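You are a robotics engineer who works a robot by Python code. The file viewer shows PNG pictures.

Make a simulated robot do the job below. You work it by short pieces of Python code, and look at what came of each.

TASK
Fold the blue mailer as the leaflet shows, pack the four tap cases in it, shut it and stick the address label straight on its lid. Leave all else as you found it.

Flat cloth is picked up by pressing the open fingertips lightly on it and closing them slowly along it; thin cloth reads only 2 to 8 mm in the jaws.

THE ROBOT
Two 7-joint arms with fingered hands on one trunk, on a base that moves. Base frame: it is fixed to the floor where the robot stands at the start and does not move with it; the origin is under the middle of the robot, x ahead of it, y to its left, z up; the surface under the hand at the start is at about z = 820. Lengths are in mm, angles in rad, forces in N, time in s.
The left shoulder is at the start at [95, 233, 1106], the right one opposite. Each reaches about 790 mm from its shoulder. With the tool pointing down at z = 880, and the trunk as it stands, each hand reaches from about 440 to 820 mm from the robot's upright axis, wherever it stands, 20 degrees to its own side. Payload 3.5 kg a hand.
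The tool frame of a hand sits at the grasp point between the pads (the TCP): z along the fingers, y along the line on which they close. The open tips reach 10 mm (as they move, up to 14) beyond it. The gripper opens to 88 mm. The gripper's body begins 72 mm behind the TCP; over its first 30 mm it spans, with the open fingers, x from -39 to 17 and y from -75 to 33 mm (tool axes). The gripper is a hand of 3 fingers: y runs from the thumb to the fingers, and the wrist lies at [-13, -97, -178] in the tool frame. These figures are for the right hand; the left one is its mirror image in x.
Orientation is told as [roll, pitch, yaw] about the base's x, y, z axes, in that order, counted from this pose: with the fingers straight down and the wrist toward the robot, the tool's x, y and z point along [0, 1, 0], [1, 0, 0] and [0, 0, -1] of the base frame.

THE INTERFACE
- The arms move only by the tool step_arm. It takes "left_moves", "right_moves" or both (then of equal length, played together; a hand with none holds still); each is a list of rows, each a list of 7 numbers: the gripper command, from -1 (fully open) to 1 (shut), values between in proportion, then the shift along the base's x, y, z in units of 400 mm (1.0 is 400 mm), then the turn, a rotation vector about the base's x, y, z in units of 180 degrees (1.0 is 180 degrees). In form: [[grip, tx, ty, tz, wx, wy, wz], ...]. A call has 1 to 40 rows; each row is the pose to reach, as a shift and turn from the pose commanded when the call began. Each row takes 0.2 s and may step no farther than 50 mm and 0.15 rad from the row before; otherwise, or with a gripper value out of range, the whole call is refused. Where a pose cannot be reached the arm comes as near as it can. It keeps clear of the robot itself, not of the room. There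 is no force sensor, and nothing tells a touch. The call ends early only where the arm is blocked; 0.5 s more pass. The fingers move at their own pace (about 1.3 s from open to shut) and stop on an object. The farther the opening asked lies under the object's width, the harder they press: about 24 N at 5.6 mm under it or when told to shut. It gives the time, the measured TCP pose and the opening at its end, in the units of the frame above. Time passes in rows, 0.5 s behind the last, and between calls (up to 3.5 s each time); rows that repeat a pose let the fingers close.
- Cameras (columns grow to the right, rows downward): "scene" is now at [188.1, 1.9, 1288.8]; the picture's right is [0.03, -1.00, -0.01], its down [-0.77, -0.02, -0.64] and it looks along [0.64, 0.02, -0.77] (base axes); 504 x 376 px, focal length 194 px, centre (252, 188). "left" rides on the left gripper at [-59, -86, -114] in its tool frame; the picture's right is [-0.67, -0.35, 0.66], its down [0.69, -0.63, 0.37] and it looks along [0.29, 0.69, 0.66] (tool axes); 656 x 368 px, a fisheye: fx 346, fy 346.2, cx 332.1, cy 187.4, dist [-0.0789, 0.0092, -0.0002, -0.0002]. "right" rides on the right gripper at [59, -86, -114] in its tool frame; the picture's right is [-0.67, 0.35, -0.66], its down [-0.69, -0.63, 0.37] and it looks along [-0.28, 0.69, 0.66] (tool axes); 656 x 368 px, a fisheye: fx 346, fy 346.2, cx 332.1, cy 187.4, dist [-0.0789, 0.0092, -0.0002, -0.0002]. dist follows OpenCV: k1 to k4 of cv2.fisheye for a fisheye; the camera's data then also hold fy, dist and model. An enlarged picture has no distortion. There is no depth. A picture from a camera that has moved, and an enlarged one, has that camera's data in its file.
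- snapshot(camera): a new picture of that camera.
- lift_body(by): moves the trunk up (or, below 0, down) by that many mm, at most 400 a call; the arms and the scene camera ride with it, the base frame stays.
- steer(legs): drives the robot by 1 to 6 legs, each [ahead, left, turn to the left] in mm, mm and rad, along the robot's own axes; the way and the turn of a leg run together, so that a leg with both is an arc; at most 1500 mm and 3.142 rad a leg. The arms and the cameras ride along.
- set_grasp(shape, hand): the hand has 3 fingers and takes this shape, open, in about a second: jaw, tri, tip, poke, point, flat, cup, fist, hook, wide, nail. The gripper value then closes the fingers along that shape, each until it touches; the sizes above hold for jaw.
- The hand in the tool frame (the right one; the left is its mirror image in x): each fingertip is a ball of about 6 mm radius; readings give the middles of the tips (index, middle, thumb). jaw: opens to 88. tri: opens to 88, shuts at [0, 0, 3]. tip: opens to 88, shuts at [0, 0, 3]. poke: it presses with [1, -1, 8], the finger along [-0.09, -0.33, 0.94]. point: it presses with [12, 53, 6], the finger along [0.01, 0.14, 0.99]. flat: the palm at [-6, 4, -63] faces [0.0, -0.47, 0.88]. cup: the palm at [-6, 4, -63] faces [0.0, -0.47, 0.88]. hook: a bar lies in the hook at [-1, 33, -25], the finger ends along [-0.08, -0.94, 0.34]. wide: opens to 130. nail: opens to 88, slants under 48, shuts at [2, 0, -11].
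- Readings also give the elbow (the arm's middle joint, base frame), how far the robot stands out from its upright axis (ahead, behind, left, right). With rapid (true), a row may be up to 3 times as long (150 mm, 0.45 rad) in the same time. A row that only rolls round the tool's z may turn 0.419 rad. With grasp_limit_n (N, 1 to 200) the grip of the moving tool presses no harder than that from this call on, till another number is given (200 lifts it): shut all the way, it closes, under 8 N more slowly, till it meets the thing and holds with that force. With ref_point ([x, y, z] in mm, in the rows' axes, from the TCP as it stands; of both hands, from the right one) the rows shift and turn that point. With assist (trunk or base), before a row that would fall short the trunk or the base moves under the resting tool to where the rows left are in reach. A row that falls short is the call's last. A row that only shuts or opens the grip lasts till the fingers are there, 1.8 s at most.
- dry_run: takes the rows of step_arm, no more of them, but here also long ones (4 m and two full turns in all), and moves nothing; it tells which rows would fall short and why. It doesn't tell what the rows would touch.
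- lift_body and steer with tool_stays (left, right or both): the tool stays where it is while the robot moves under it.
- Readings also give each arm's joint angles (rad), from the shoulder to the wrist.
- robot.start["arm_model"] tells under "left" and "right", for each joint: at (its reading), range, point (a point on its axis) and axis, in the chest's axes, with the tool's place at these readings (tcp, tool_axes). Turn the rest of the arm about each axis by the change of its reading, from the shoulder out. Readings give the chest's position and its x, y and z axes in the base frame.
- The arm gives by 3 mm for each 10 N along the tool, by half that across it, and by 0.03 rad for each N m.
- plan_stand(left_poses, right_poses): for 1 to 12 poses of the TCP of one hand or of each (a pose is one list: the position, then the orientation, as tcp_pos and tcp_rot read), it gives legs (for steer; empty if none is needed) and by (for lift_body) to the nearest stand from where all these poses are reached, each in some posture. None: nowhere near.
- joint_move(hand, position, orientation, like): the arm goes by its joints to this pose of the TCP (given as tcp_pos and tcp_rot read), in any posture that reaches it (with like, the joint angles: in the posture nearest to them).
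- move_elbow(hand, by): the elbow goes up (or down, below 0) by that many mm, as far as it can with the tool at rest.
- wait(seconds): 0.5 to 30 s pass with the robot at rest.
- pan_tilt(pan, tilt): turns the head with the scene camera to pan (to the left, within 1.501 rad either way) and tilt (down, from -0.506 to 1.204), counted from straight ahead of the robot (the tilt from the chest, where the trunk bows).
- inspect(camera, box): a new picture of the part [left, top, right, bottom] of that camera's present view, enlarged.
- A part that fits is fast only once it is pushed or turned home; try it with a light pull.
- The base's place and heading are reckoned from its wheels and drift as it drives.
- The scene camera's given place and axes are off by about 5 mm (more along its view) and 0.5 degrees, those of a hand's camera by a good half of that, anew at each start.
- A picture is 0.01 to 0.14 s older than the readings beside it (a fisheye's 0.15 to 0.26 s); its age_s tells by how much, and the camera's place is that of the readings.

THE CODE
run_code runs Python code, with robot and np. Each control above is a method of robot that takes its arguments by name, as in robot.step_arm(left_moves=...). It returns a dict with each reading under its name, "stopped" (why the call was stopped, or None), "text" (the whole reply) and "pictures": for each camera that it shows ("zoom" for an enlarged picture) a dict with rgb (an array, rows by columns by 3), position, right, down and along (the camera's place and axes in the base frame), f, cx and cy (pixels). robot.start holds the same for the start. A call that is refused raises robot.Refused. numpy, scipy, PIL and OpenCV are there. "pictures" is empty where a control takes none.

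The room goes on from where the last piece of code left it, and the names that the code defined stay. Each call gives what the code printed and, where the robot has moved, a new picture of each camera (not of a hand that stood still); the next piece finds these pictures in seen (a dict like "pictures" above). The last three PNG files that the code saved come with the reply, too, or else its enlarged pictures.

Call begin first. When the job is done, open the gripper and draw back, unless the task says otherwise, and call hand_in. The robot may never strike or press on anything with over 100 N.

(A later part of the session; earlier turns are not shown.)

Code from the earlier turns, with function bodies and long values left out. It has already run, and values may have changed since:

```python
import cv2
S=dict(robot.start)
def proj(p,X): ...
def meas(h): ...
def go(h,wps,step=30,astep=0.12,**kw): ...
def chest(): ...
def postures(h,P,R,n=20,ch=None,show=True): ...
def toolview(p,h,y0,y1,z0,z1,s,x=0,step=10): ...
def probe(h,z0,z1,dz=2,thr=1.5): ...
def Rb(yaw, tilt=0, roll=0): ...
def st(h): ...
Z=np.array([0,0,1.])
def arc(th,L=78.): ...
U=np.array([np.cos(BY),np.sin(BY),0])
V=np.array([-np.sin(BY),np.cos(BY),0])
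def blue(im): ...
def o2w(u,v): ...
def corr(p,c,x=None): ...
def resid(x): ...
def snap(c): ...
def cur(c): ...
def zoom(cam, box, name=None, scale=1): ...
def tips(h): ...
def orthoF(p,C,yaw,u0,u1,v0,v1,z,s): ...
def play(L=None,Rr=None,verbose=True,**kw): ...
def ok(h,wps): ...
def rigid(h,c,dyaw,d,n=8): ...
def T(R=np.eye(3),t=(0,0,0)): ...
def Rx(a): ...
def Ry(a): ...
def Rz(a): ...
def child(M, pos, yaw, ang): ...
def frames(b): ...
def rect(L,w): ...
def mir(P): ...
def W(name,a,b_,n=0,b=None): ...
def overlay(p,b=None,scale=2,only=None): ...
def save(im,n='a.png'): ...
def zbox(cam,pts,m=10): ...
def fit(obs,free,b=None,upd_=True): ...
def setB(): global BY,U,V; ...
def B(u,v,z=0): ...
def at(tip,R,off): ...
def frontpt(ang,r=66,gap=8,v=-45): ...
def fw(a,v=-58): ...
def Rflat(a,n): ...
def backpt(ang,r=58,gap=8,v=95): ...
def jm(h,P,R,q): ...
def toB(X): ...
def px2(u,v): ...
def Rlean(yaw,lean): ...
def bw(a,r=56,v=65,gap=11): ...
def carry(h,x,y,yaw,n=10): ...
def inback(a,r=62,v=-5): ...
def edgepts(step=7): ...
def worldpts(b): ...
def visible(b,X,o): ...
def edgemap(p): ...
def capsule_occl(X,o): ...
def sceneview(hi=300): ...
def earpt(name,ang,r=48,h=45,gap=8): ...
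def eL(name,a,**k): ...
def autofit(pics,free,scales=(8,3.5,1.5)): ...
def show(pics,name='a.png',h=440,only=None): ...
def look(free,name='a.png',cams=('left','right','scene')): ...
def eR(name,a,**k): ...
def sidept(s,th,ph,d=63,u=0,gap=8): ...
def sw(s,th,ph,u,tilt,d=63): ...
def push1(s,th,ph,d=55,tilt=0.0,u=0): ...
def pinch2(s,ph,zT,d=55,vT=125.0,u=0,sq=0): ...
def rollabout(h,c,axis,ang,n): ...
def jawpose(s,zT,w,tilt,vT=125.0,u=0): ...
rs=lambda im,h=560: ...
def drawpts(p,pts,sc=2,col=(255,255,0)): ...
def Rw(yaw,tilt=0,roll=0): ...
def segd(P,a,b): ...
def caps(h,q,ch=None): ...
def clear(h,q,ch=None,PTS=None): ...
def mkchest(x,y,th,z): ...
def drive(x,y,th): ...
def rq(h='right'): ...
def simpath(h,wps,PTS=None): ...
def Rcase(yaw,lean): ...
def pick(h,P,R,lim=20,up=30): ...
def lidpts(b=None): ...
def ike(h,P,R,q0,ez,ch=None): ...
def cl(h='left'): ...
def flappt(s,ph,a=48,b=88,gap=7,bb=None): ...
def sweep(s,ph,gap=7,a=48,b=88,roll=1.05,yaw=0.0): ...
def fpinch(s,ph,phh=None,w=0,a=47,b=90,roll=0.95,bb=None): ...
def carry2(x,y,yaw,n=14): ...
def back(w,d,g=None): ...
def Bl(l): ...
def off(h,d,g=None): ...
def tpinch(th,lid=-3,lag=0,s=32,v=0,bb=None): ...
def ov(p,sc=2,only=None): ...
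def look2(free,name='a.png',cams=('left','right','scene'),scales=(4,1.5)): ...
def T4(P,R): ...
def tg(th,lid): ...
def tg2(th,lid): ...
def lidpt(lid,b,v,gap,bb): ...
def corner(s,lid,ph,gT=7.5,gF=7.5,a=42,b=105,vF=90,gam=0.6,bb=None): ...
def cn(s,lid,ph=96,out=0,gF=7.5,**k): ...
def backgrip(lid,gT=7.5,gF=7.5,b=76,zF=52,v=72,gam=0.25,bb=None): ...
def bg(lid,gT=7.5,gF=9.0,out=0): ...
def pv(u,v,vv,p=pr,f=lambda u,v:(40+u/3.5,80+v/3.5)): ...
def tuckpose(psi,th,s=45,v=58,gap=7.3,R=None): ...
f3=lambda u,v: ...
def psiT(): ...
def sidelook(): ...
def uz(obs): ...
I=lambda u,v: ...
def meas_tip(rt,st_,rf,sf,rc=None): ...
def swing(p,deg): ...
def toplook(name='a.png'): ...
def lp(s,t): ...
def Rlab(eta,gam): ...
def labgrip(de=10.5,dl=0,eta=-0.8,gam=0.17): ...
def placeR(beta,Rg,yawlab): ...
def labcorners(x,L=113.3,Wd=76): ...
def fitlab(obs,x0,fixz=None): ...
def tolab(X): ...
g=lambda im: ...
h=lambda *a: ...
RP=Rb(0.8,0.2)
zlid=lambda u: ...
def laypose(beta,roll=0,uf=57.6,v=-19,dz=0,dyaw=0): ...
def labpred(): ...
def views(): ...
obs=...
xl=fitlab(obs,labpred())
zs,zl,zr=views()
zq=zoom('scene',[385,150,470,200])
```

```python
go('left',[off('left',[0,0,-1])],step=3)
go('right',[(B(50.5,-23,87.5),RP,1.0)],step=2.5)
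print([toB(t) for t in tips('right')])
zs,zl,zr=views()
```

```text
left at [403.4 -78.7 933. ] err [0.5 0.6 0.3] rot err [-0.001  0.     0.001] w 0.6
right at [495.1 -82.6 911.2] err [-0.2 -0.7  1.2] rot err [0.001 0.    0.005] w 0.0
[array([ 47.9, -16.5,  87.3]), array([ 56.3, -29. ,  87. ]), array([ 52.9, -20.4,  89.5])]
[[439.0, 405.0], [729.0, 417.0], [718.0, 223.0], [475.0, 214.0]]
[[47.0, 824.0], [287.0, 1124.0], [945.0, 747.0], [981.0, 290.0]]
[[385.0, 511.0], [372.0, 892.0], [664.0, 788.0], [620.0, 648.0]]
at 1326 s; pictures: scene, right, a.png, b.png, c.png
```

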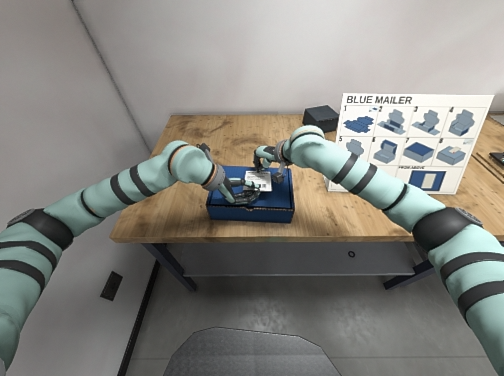

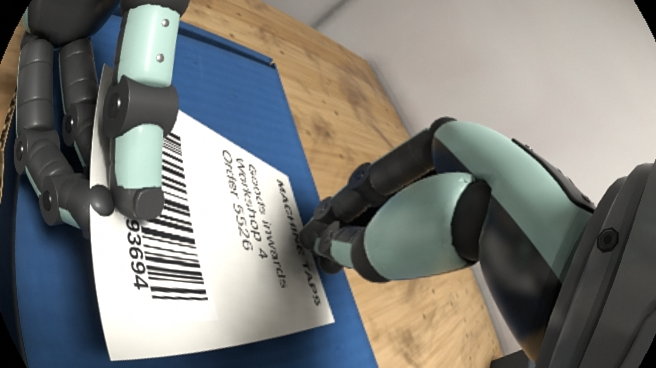

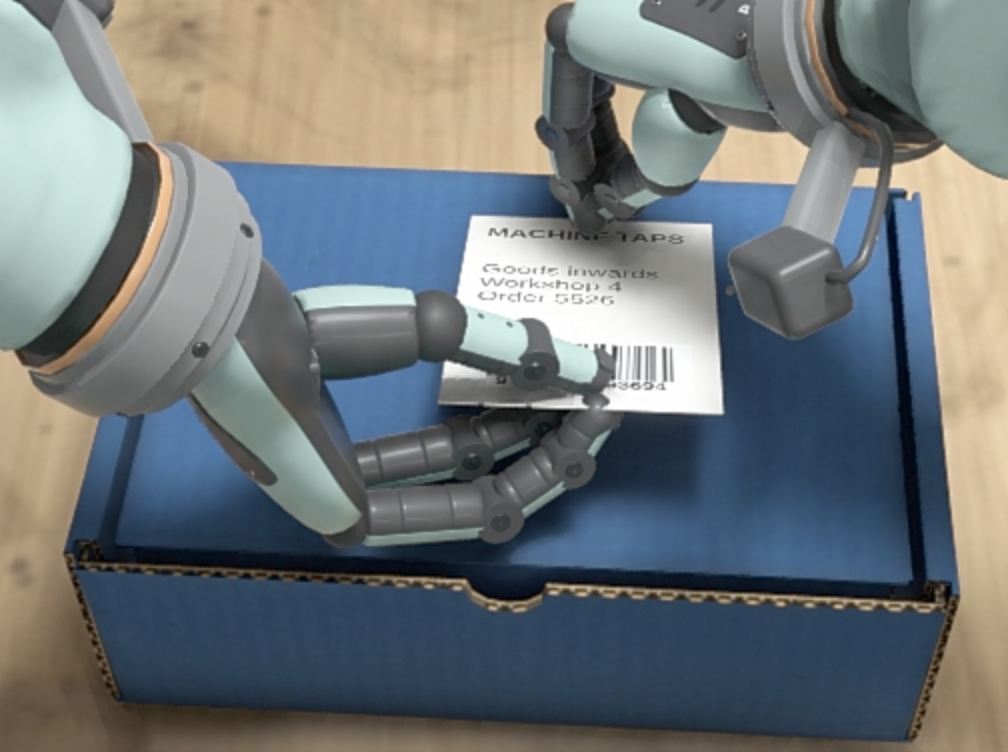

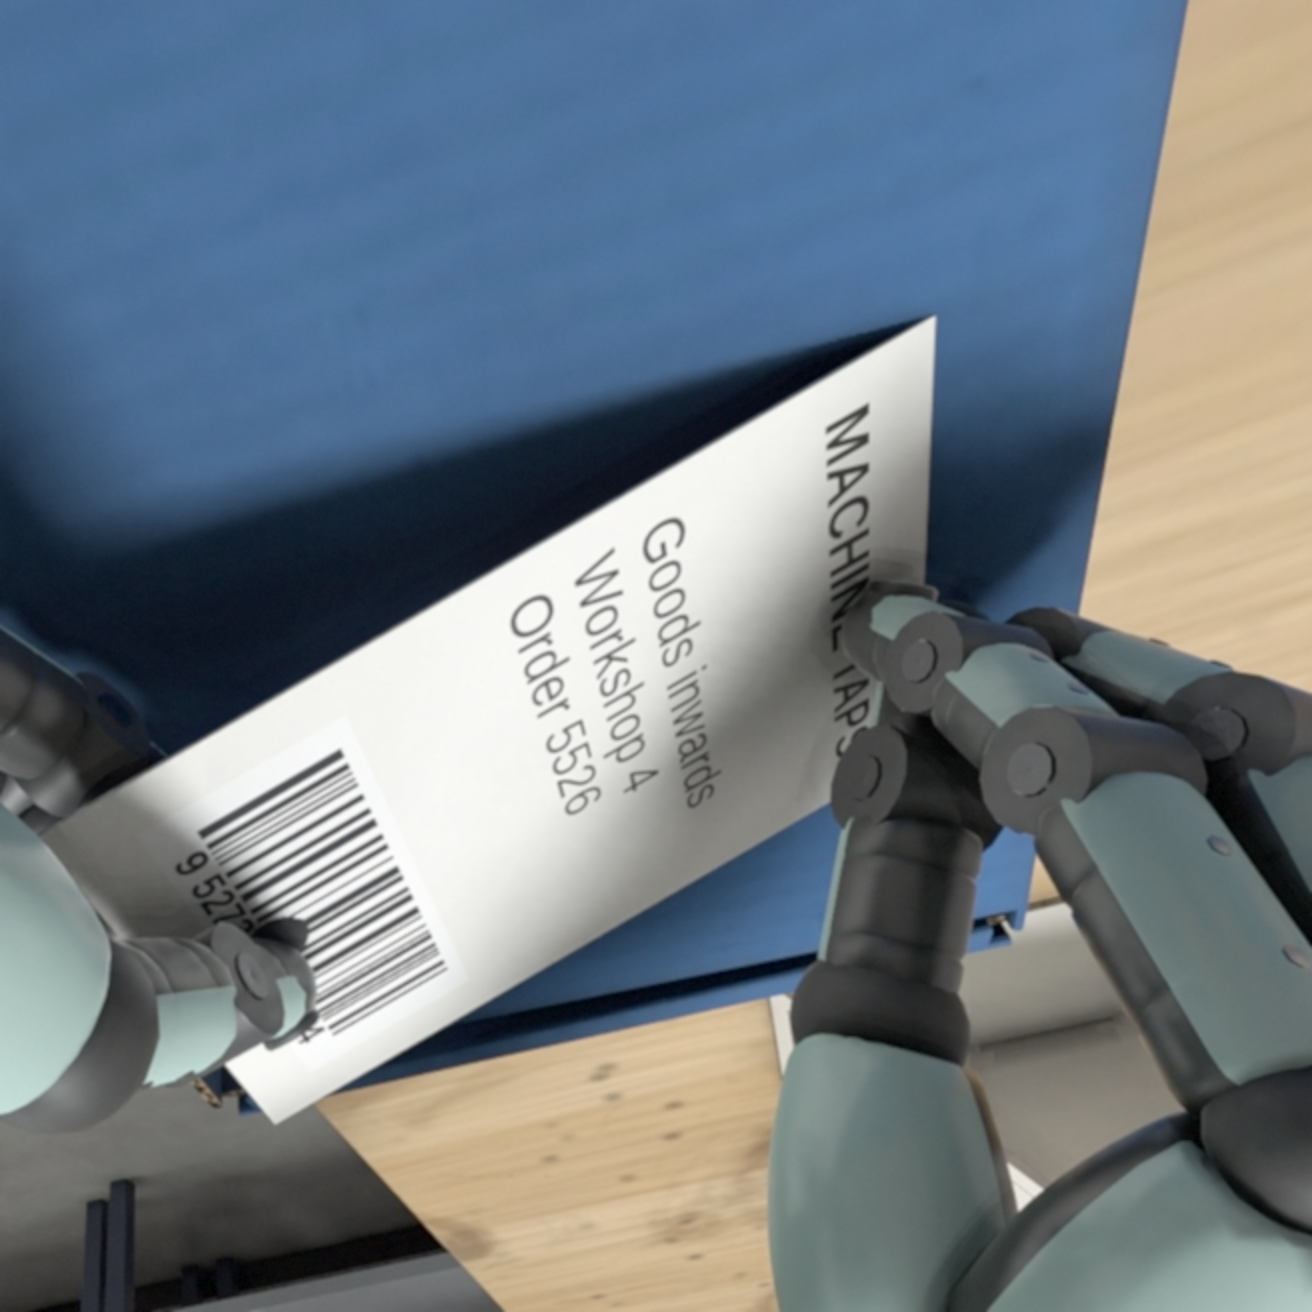

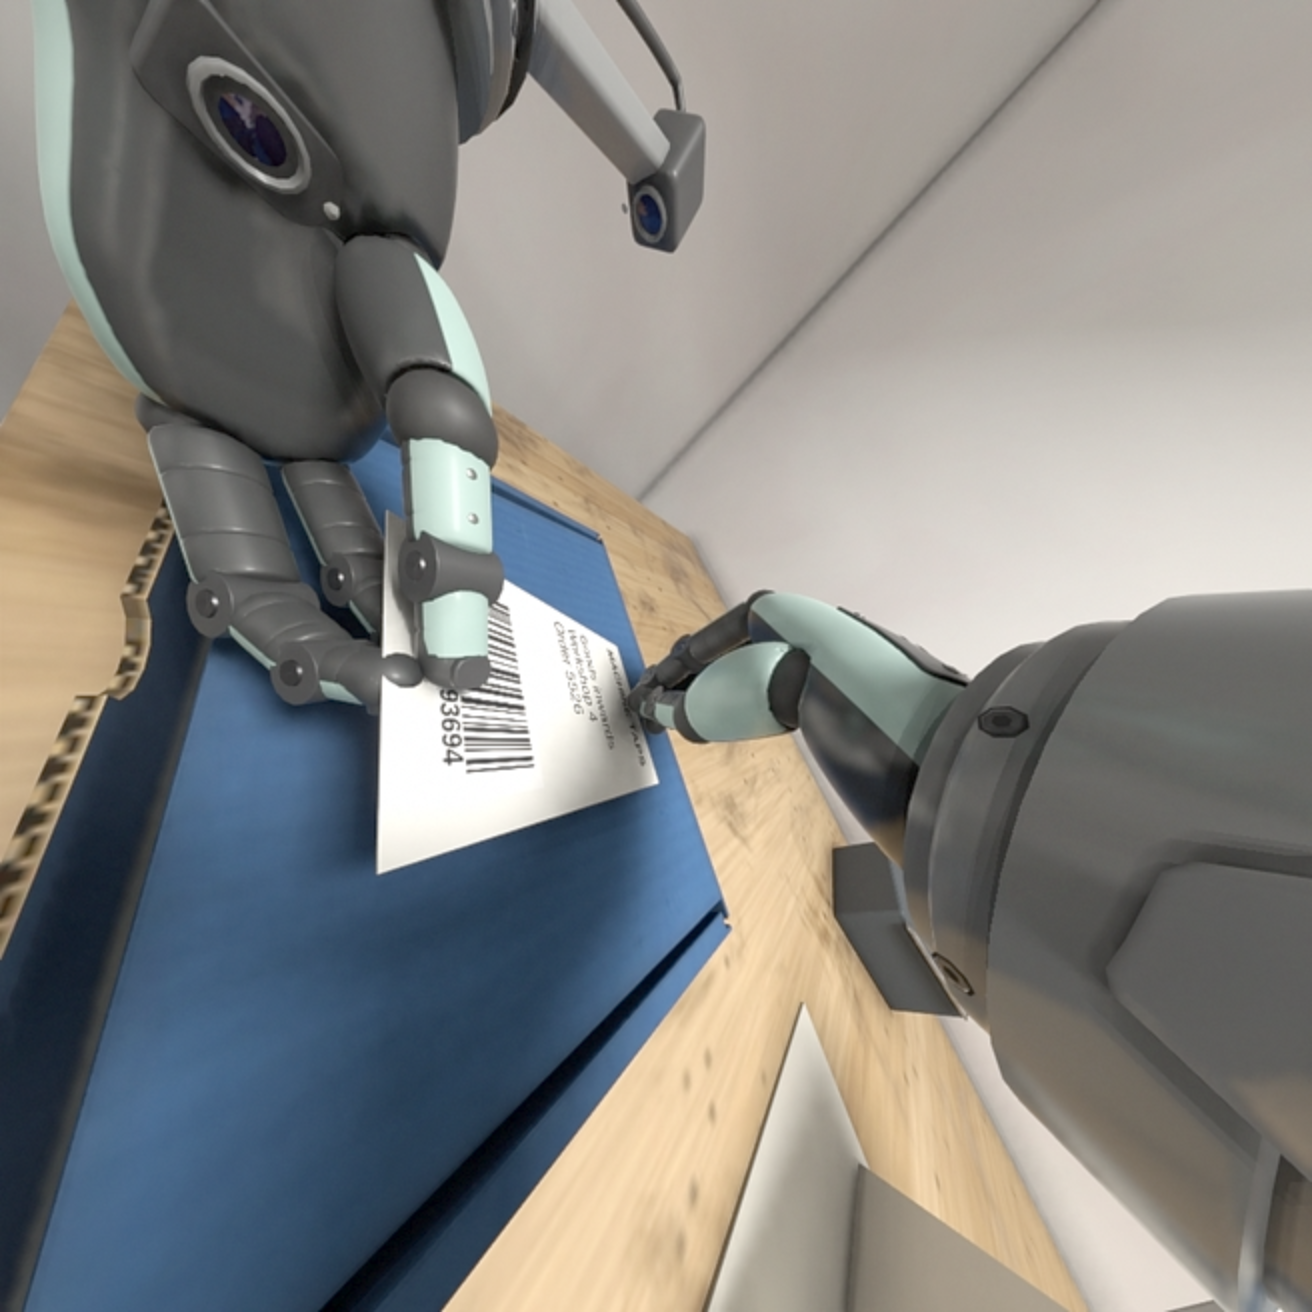

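```python
go('right',[(B(50.3,-23,86),RP,1.0)],step=2.5)
print([toB(t) for t in tips('right')])
go('left',[off('left',[0,0,0],0.92),off('left',[0,0,0],0.84),off('left',[0,0,0],0.84),off('left',[0,0,0],0.84)])
print(S['left_fingertips'])
def v2():
    zs=zoom('scene',[205,155,300,226]); pr=snap('right'); pl=snap('left')
    save(rs(g(zs['rgb']),752),'a.png'); save(np.vstack([rs(g(pr['rgb']),552),rs(g(pl['rgb']),552)]),'b.png'); return zs,pr,pl
zs,pr,pl=v2()
```

```text
right at [495.  -82.5 911.2] err [-0.1 -0.6  2.7] rot err [ 0.003 -0.001  0.005] w 0.0
[array([ 47.9, -16.4,  87.3]), array([ 56.2, -28.9,  87. ]), array([ 52.8, -20.3,  89.5])]
left at [404.1 -79.7 933.5] err [ 1.2 -0.4  0.8] rot err [-0.001  0.001  0.001] w 6.5
[[-5.2, 7.1, 1.8], [8.9, 7.4, 1.5], [0.5, -8.5, 2.0]]
at 1328 s; pictures: scene, left, a.png, b.png
```

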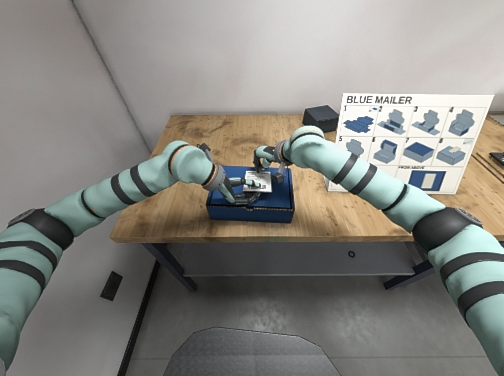

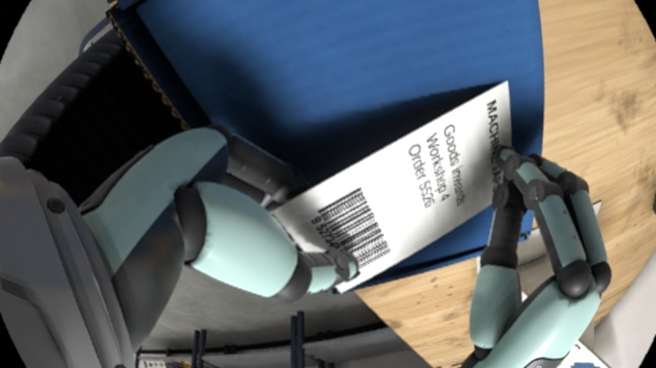

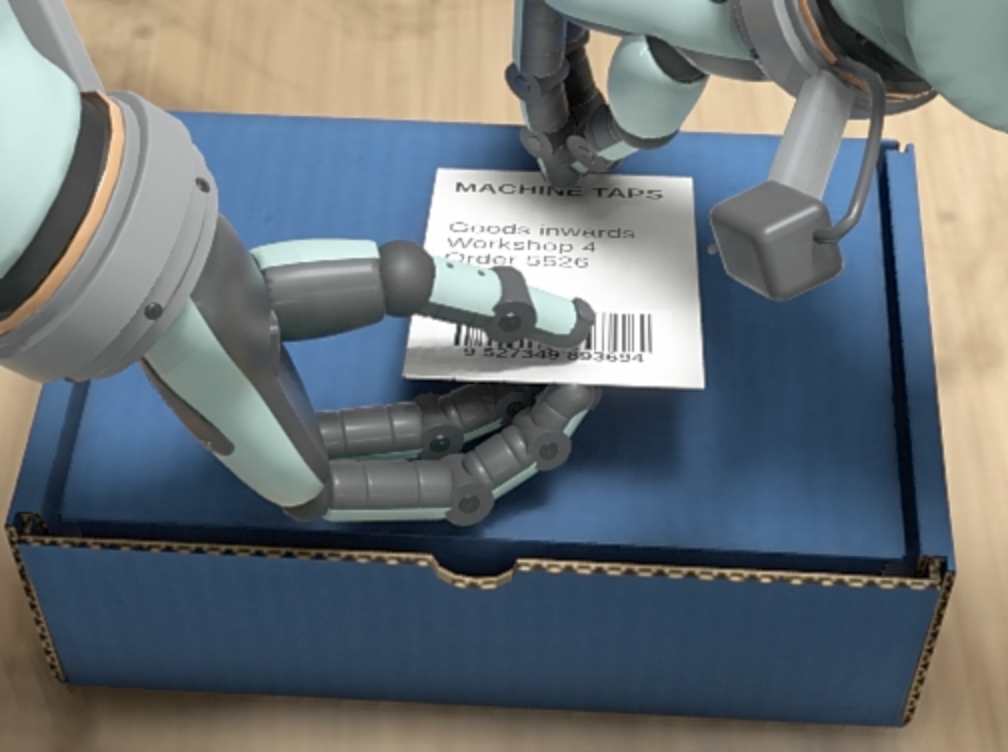

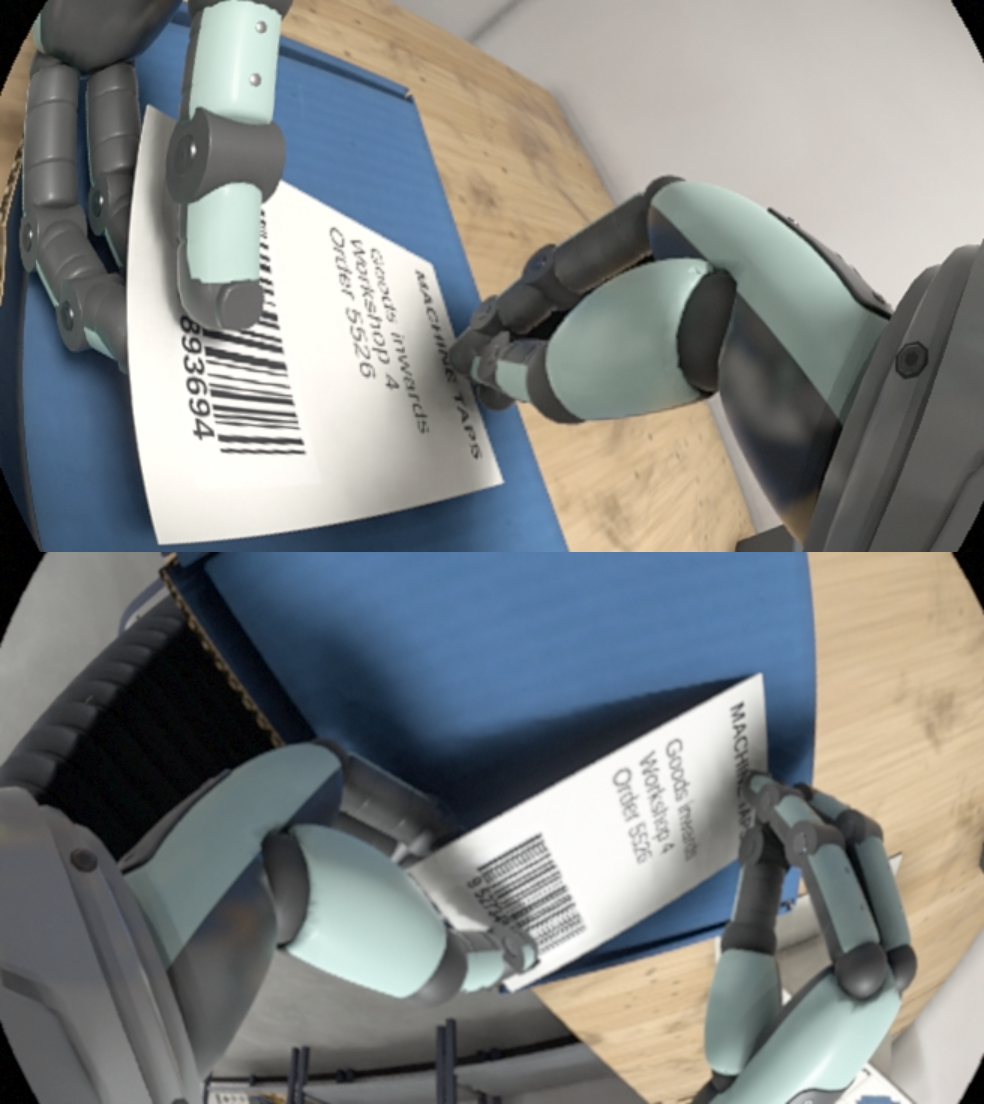

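```python
d=-U*np.cos(0.3)+Z*np.sin(0.3)
go('left',[off('left',d*24,0.84)],step=3)
print([toB(t) for t in tips('right')],meas('right')[0])
zs,pr,pl=v2()
```

```text
left at [382.4 -78.7 940. ] err [2.4 1.1 0.2] rot err [-0.001  0.001  0.001] w 7.1
[array([ 48. , -16.8,  86.5]), array([ 56.4, -29.3,  86.2]), array([ 53. , -20.7,  88.7])] [495.2 -82.9 910.4]
at 1330 s; pictures: scene, left, a.png, b.png
```

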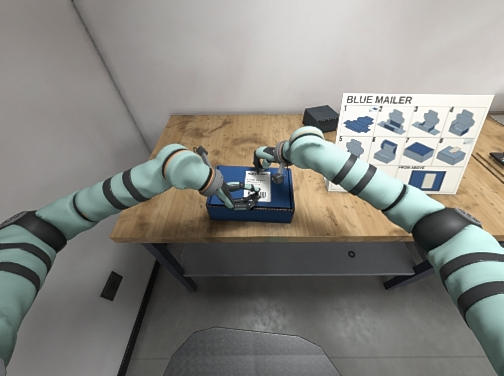

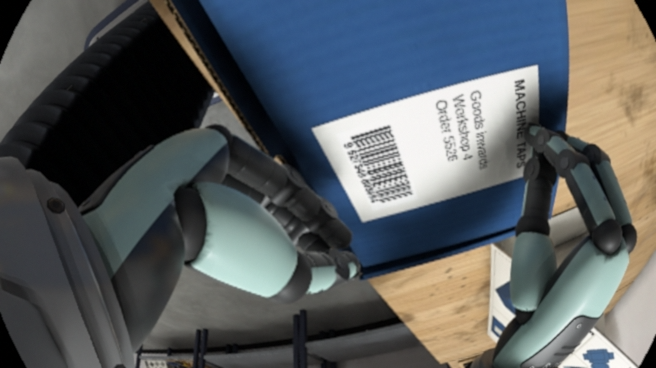

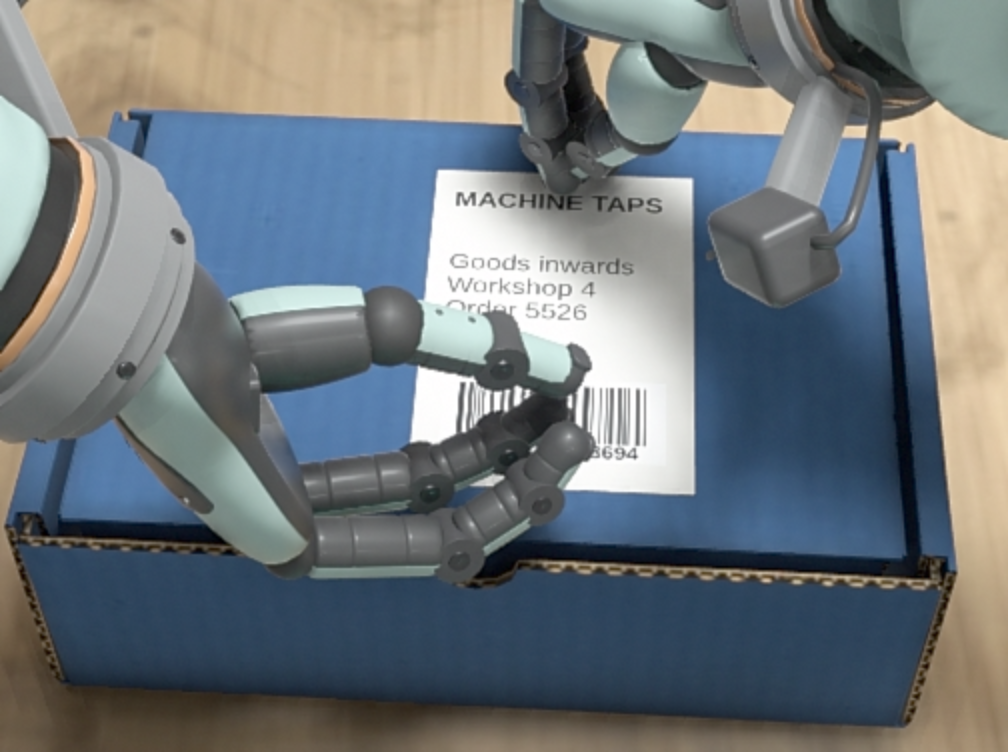

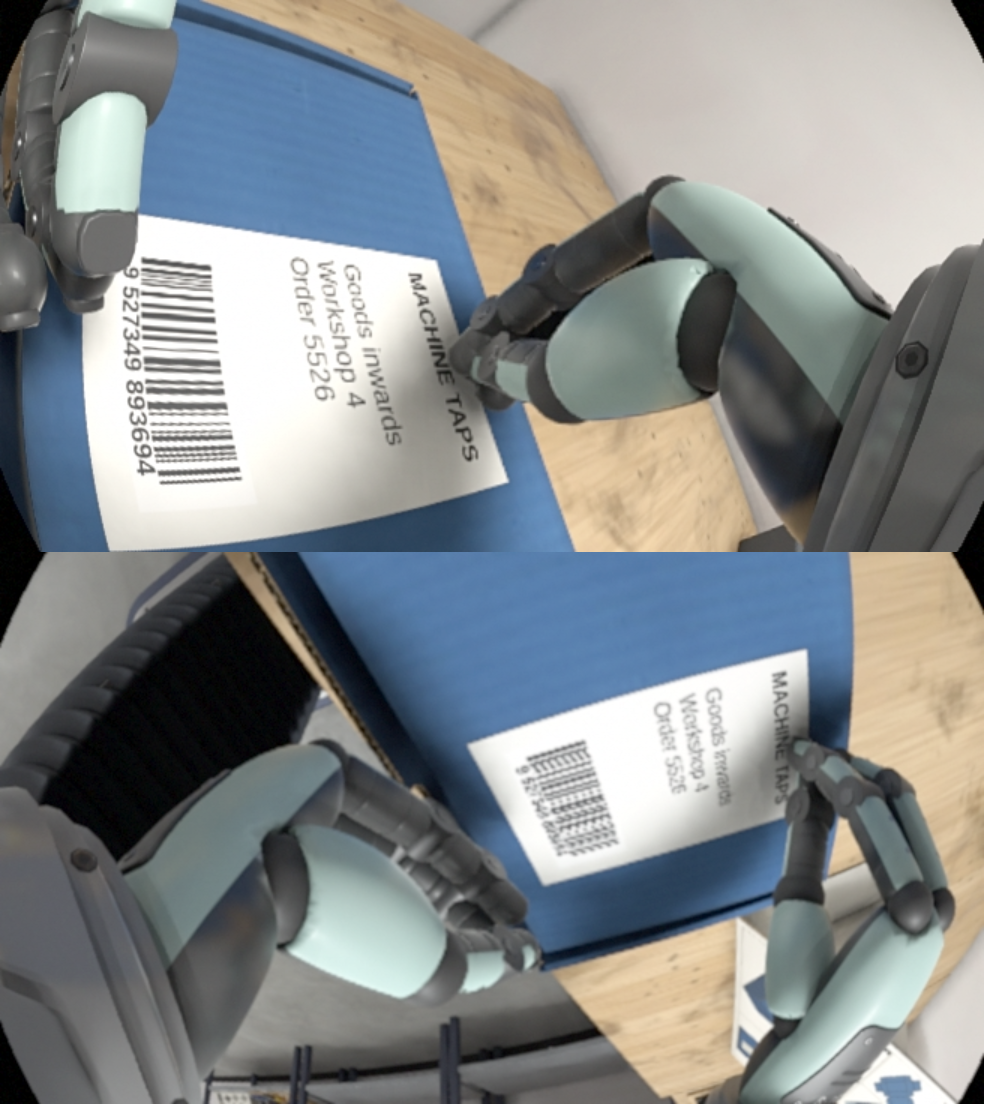

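```python
go('left',[off('left',Z*25-U*5,0.84),off('left',Z*50+V*110-U*5,0.84)],step=20)
zs=zoom('scene',[205,155,300,226]); save(rs(g(zs['rgb']),752),'a.png')
def lidortho(p,s=4):
    us=np.arange(95,-95,-1/s); vs=np.arange(130,-130,-1/s); UU,VV=np.meshgrid(us,vs,indexing='ij')
    X=B(0,0,0)+UU.ravel()[:,None]*U+VV.ravel()[:,None]*V+zlid(UU.ravel())[:,None]*Z
    uv=proj(p,X).reshape(UU.shape+(2,)).astype(np.float32); return cv2.remap(p['rgb'],uv[...,0],uv[...,1],cv2.INTER_CUBIC)
save(g(lidortho(zs)),'b.png')
```

```text
left at [372.4  29.8 989.4] err [-0.3 -0.3 -0.4] rot err [-0.001  0.001  0.001] w 8.0
at 1333 s; pictures: scene, left, a.png, b.png
```

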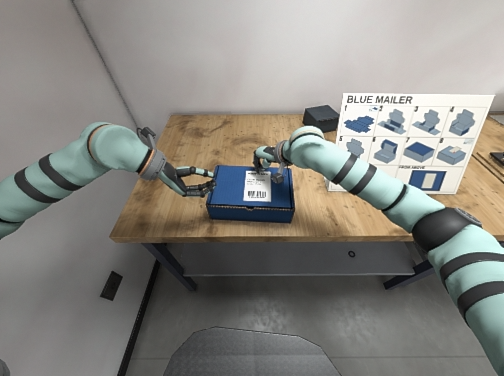

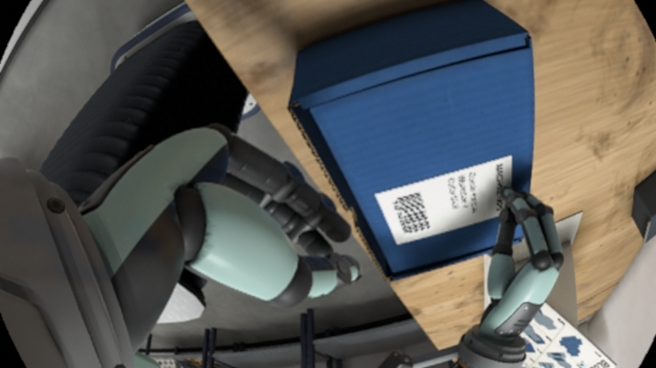

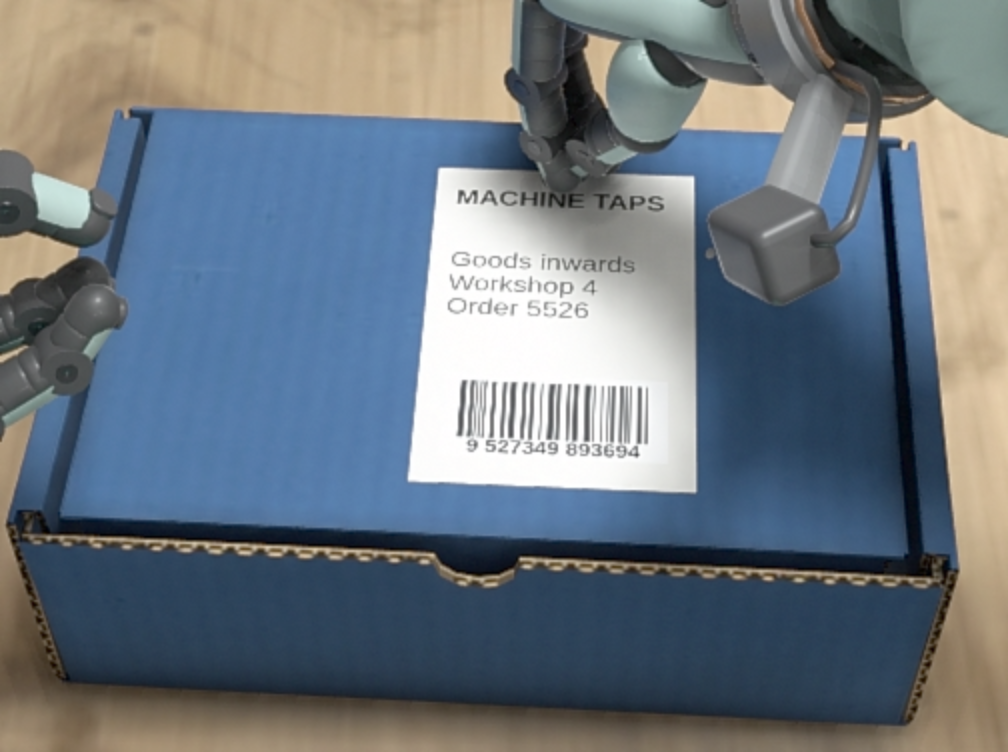

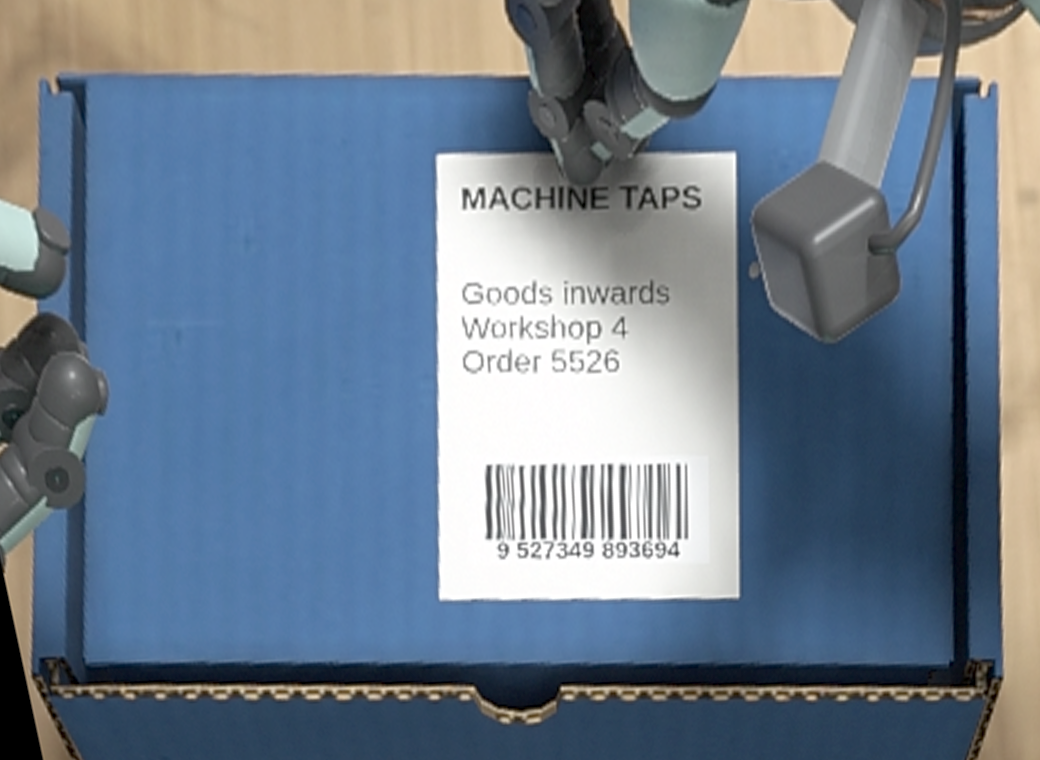

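```python
def press(u,v,depth=4.5,hold=4):
    z0=zlid(u)+8.3; zp=z0-2*(76-u)/150-depth
    go('right',[(B(u+1,v,z0+9),RP,1.0)],step=25,verbose=False)
    go('right',[(B(u+1,v,zp),RP,1.0)]+[(B(u+1,v,zp),RP,1.0)]*hold,step=3.5,verbose=False)
    m=toB(meas('right')[0]); print((u,v),'cmd z',round(zp,1),'at',m,'give',round(m[2]-zp,1))
    go('right',[(B(u+1,v,z0+10),RP,1.0)],step=8,verbose=False)
go('right',[(B(50.3,-23,83),RP,1.0)]*4,step=2)
go('right',[(B(50.3,-23,98),RP,1.0)],step=6)
press(1,-17); 
zs=zoom('scene',[205,155,300,226]); save(rs(g(zs['rgb']),752),'a.png')
```

```text
right at [494.8 -82.3 909.3] err [-0.3 -0.4  3.8] rot err [ 0.001 -0.005  0.004] w 0.0
right at [493.5 -82.4 919.8] err [-1.6 -0.5 -0.7] rot err [-0.001 -0.001  0.006] w 0.0
(1, -17) cmd z 79.8 at [  2.4 -17.5  85.4] give 5.6
at 1339 s; pictures: scene, right, a.png
```

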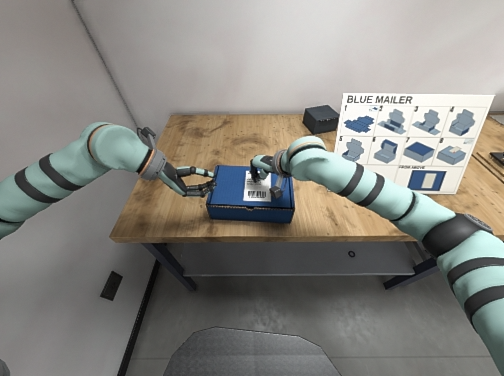

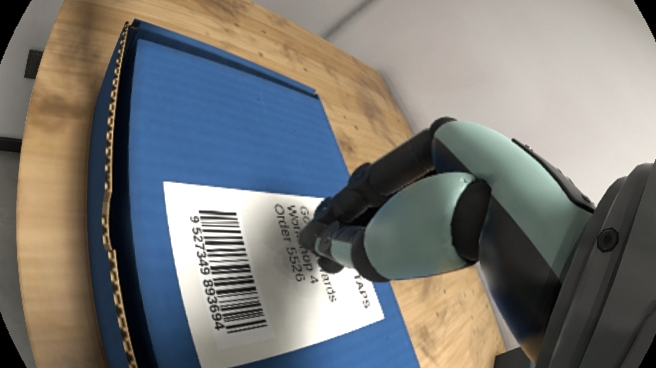

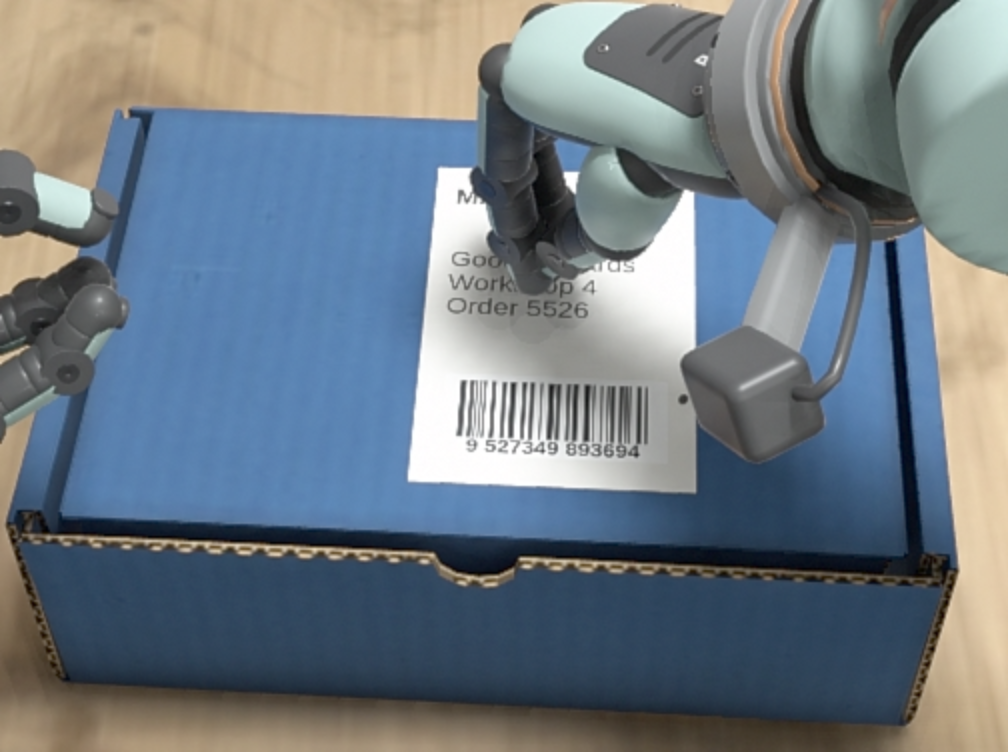

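```python
for u,v in [(-22,-17),(-45,-17),(-45,6),(0,6),(43,6),(25,-17),(43,-42),(0,-42),(-45,-42)]: press(u,v,depth=3.5,hold=3)
go('right',[(B(-30,-60,140),RP,1.0)],step=25)
zs=zoom('scene',[205,155,300,226]); save(rs(g(zs['rgb']),752),'a.png')
```

```text
(-22, -17) cmd z 79.5 at [-21.  -16.9  85.4] give 5.9
(-45, -17) cmd z 78.3 at [-43.9 -18.   82.7] give 4.4
(-45, 6) cmd z 78.3 at [-44.1   6.4  83.6] give 5.3
(0, 6) cmd z 80.7 at [-0.2  6.9 84.3] give 3.6
(43, 6) cmd z 83.0 at [42.5  6.5 85.9] give 2.9
(25, -17) cmd z 82.0 at [ 26.  -18.   85.9] give 3.9
(43, -42) cmd z 83.0 at [ 43.7 -42.5  85.9] give 2.9
(0, -42) cmd z 80.7 at [  0.8 -41.7  84.3] give 3.6
(-45, -42) cmd z 78.3 at [-45.1 -42.5  83.1] give 4.8
right at [ 415.8 -121.1  961.5] err [ 0.2 -0.5 -1. ] rot err [-0.001  0.001  0.004] w 0.0
at 1368 s; pictures: scene, right, a.png
```

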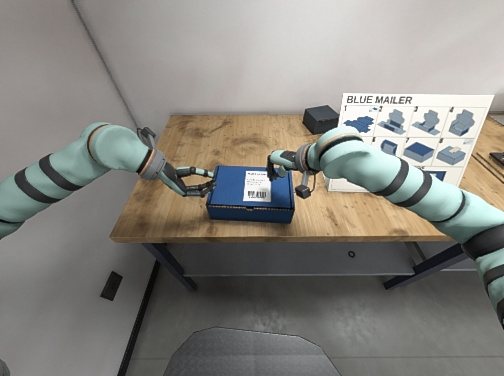

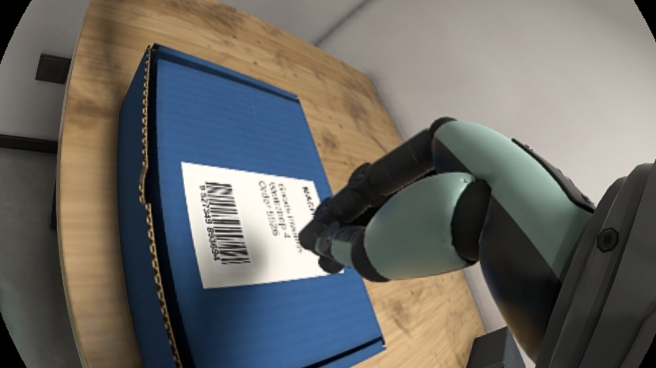

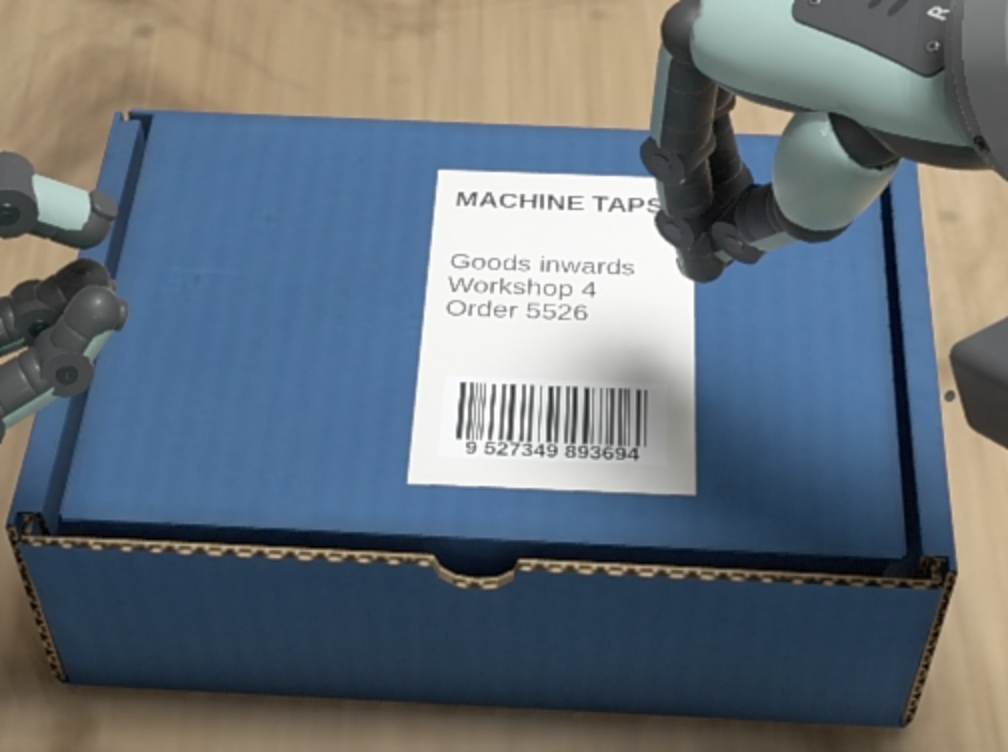

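```python
def labpos(p):
    im=lidortho(p).astype(float); w=im.min(2)
    # left edge of label, left edge of lid, near edge, along several lines
    def edge(prof,a,b_):
        d=np.abs(np.diff(cv2.GaussianBlur(prof.reshape(-1,1),(1,5),1).ravel()))[a:b_]; i=np.argmax(d); j=np.arange(max(0,i-3),min(len(d),i+4)); return a+(d[j]*j).sum()/d[j].sum()
    out={}
    for r in(480,560): out['L%d'%r]=round((edge(w[r-8:r+8].mean(0),410,470)-edge(im[r-8:r+8,:,2].mean(0),76,110))/4,2)
    for c in(470,700): out['N%d'%c]=round((edge(im[:,c-8:c+8,2].mean(1),645,675)-edge(w[:,c-8:c+8].mean(1),585,625))/4,2)
    return out
print(labpos(zs))
go('right',[(B(15,-14,110),RP,1.0),(B(15,-14,92),RP,1.0)],step=25,verbose=False)
go('right',[(B(15,-14,85),RP,1.0)]*2,step=2.5)
go('right',[(B(15,-22,85),RP,1.0)]*2,step=2)
go('right',[(B(15,-22,100),RP,1.0),(B(-10,-80,140),RP,1.0)],step=15,verbose=False)
zs=zoom('scene',[205,155,300,226]); save(rs(g(zs['rgb']),752),'a.png'); print(labpos(zs))
```

```text
{'L480': np.float64(87.96), 'L560': np.float64(88.48), 'N470': np.float64(16.02), 'N700': np.float64(16.05)}
right at [459.8 -74.6 908.7] err [ 0.2 -0.9  1.2] rot err [-0.002 -0.001  0.006] w 0.0
right at [458.7 -82.  908.8] err [-1.1 -0.3  1.3] rot err [-0.002 -0.001  0.006] w 0.0
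{'L480': np.float64(87.82), 'L560': np.float64(88.51), 'N470': np.float64(16.07), 'N700': np.float64(16.2)}
at 1373 s; pictures: scene, right, a.png
```

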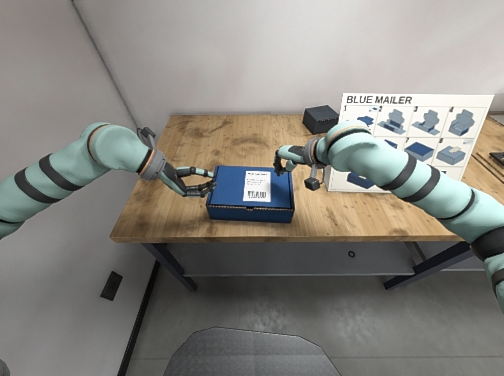

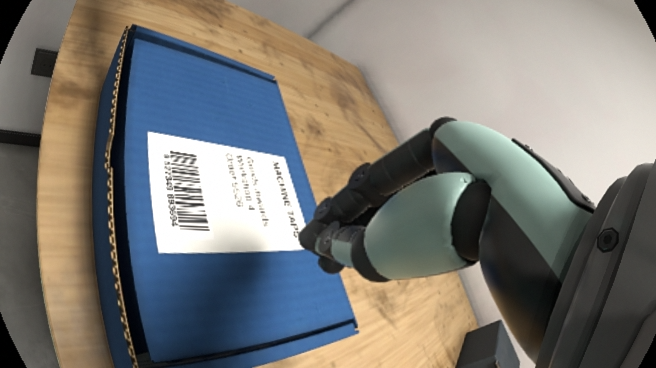

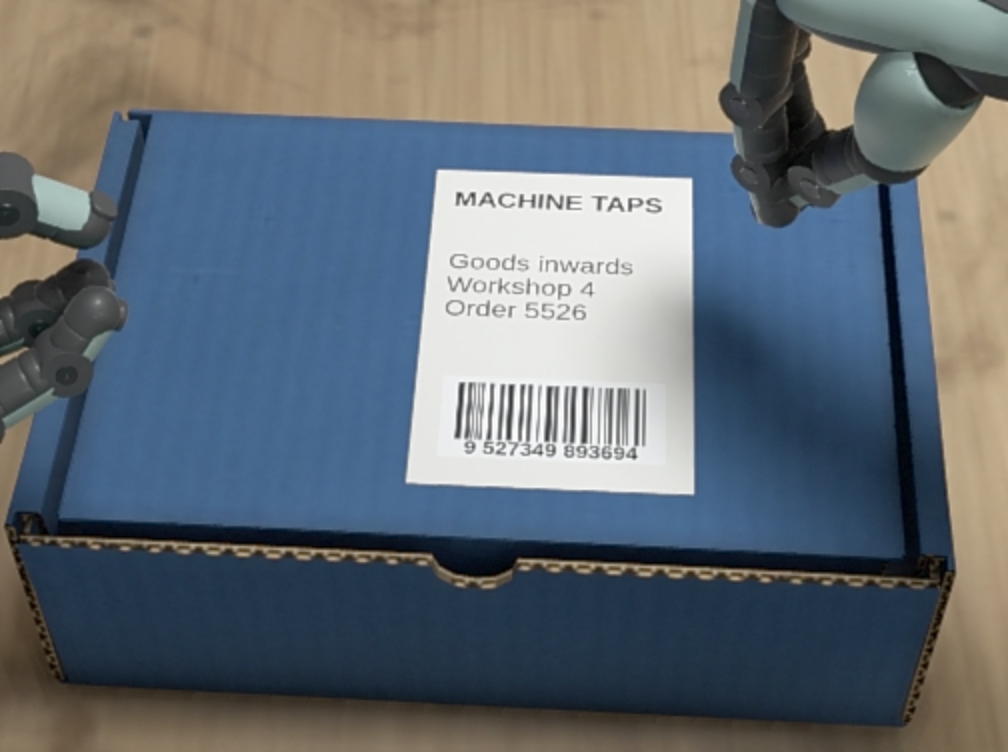

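```python
go('right',[(B(5,-14,110),RP,1.0),(B(5,-14,92),RP,1.0)],step=25,verbose=False)
go('right',[(B(5,-14,83),RP,1.0)]*2,step=2.5)
go('right',[(B(5,-21,83),RP,1.0)]*2,step=2)
go('right',[(B(5,-21,100),RP,1.0),(B(-10,-80,140),RP,1.0)],step=15,verbose=False)
zs=zoom('scene',[205,155,300,226]); save(rs(g(zs['rgb']),752),'a.png'); save(g(lidortho(zs)),'b.png')
```

```text
right at [449.6 -72.7 908. ] err [0.  1.2 2.5] rot err [-0.     0.     0.006] w 0.0
right at [449.1 -79.2 906.9] err [-0.6  1.7  1.4] rot err [-0.     0.     0.006] w 0.0
at 1379 s; pictures: scene, a.png, b.png
```

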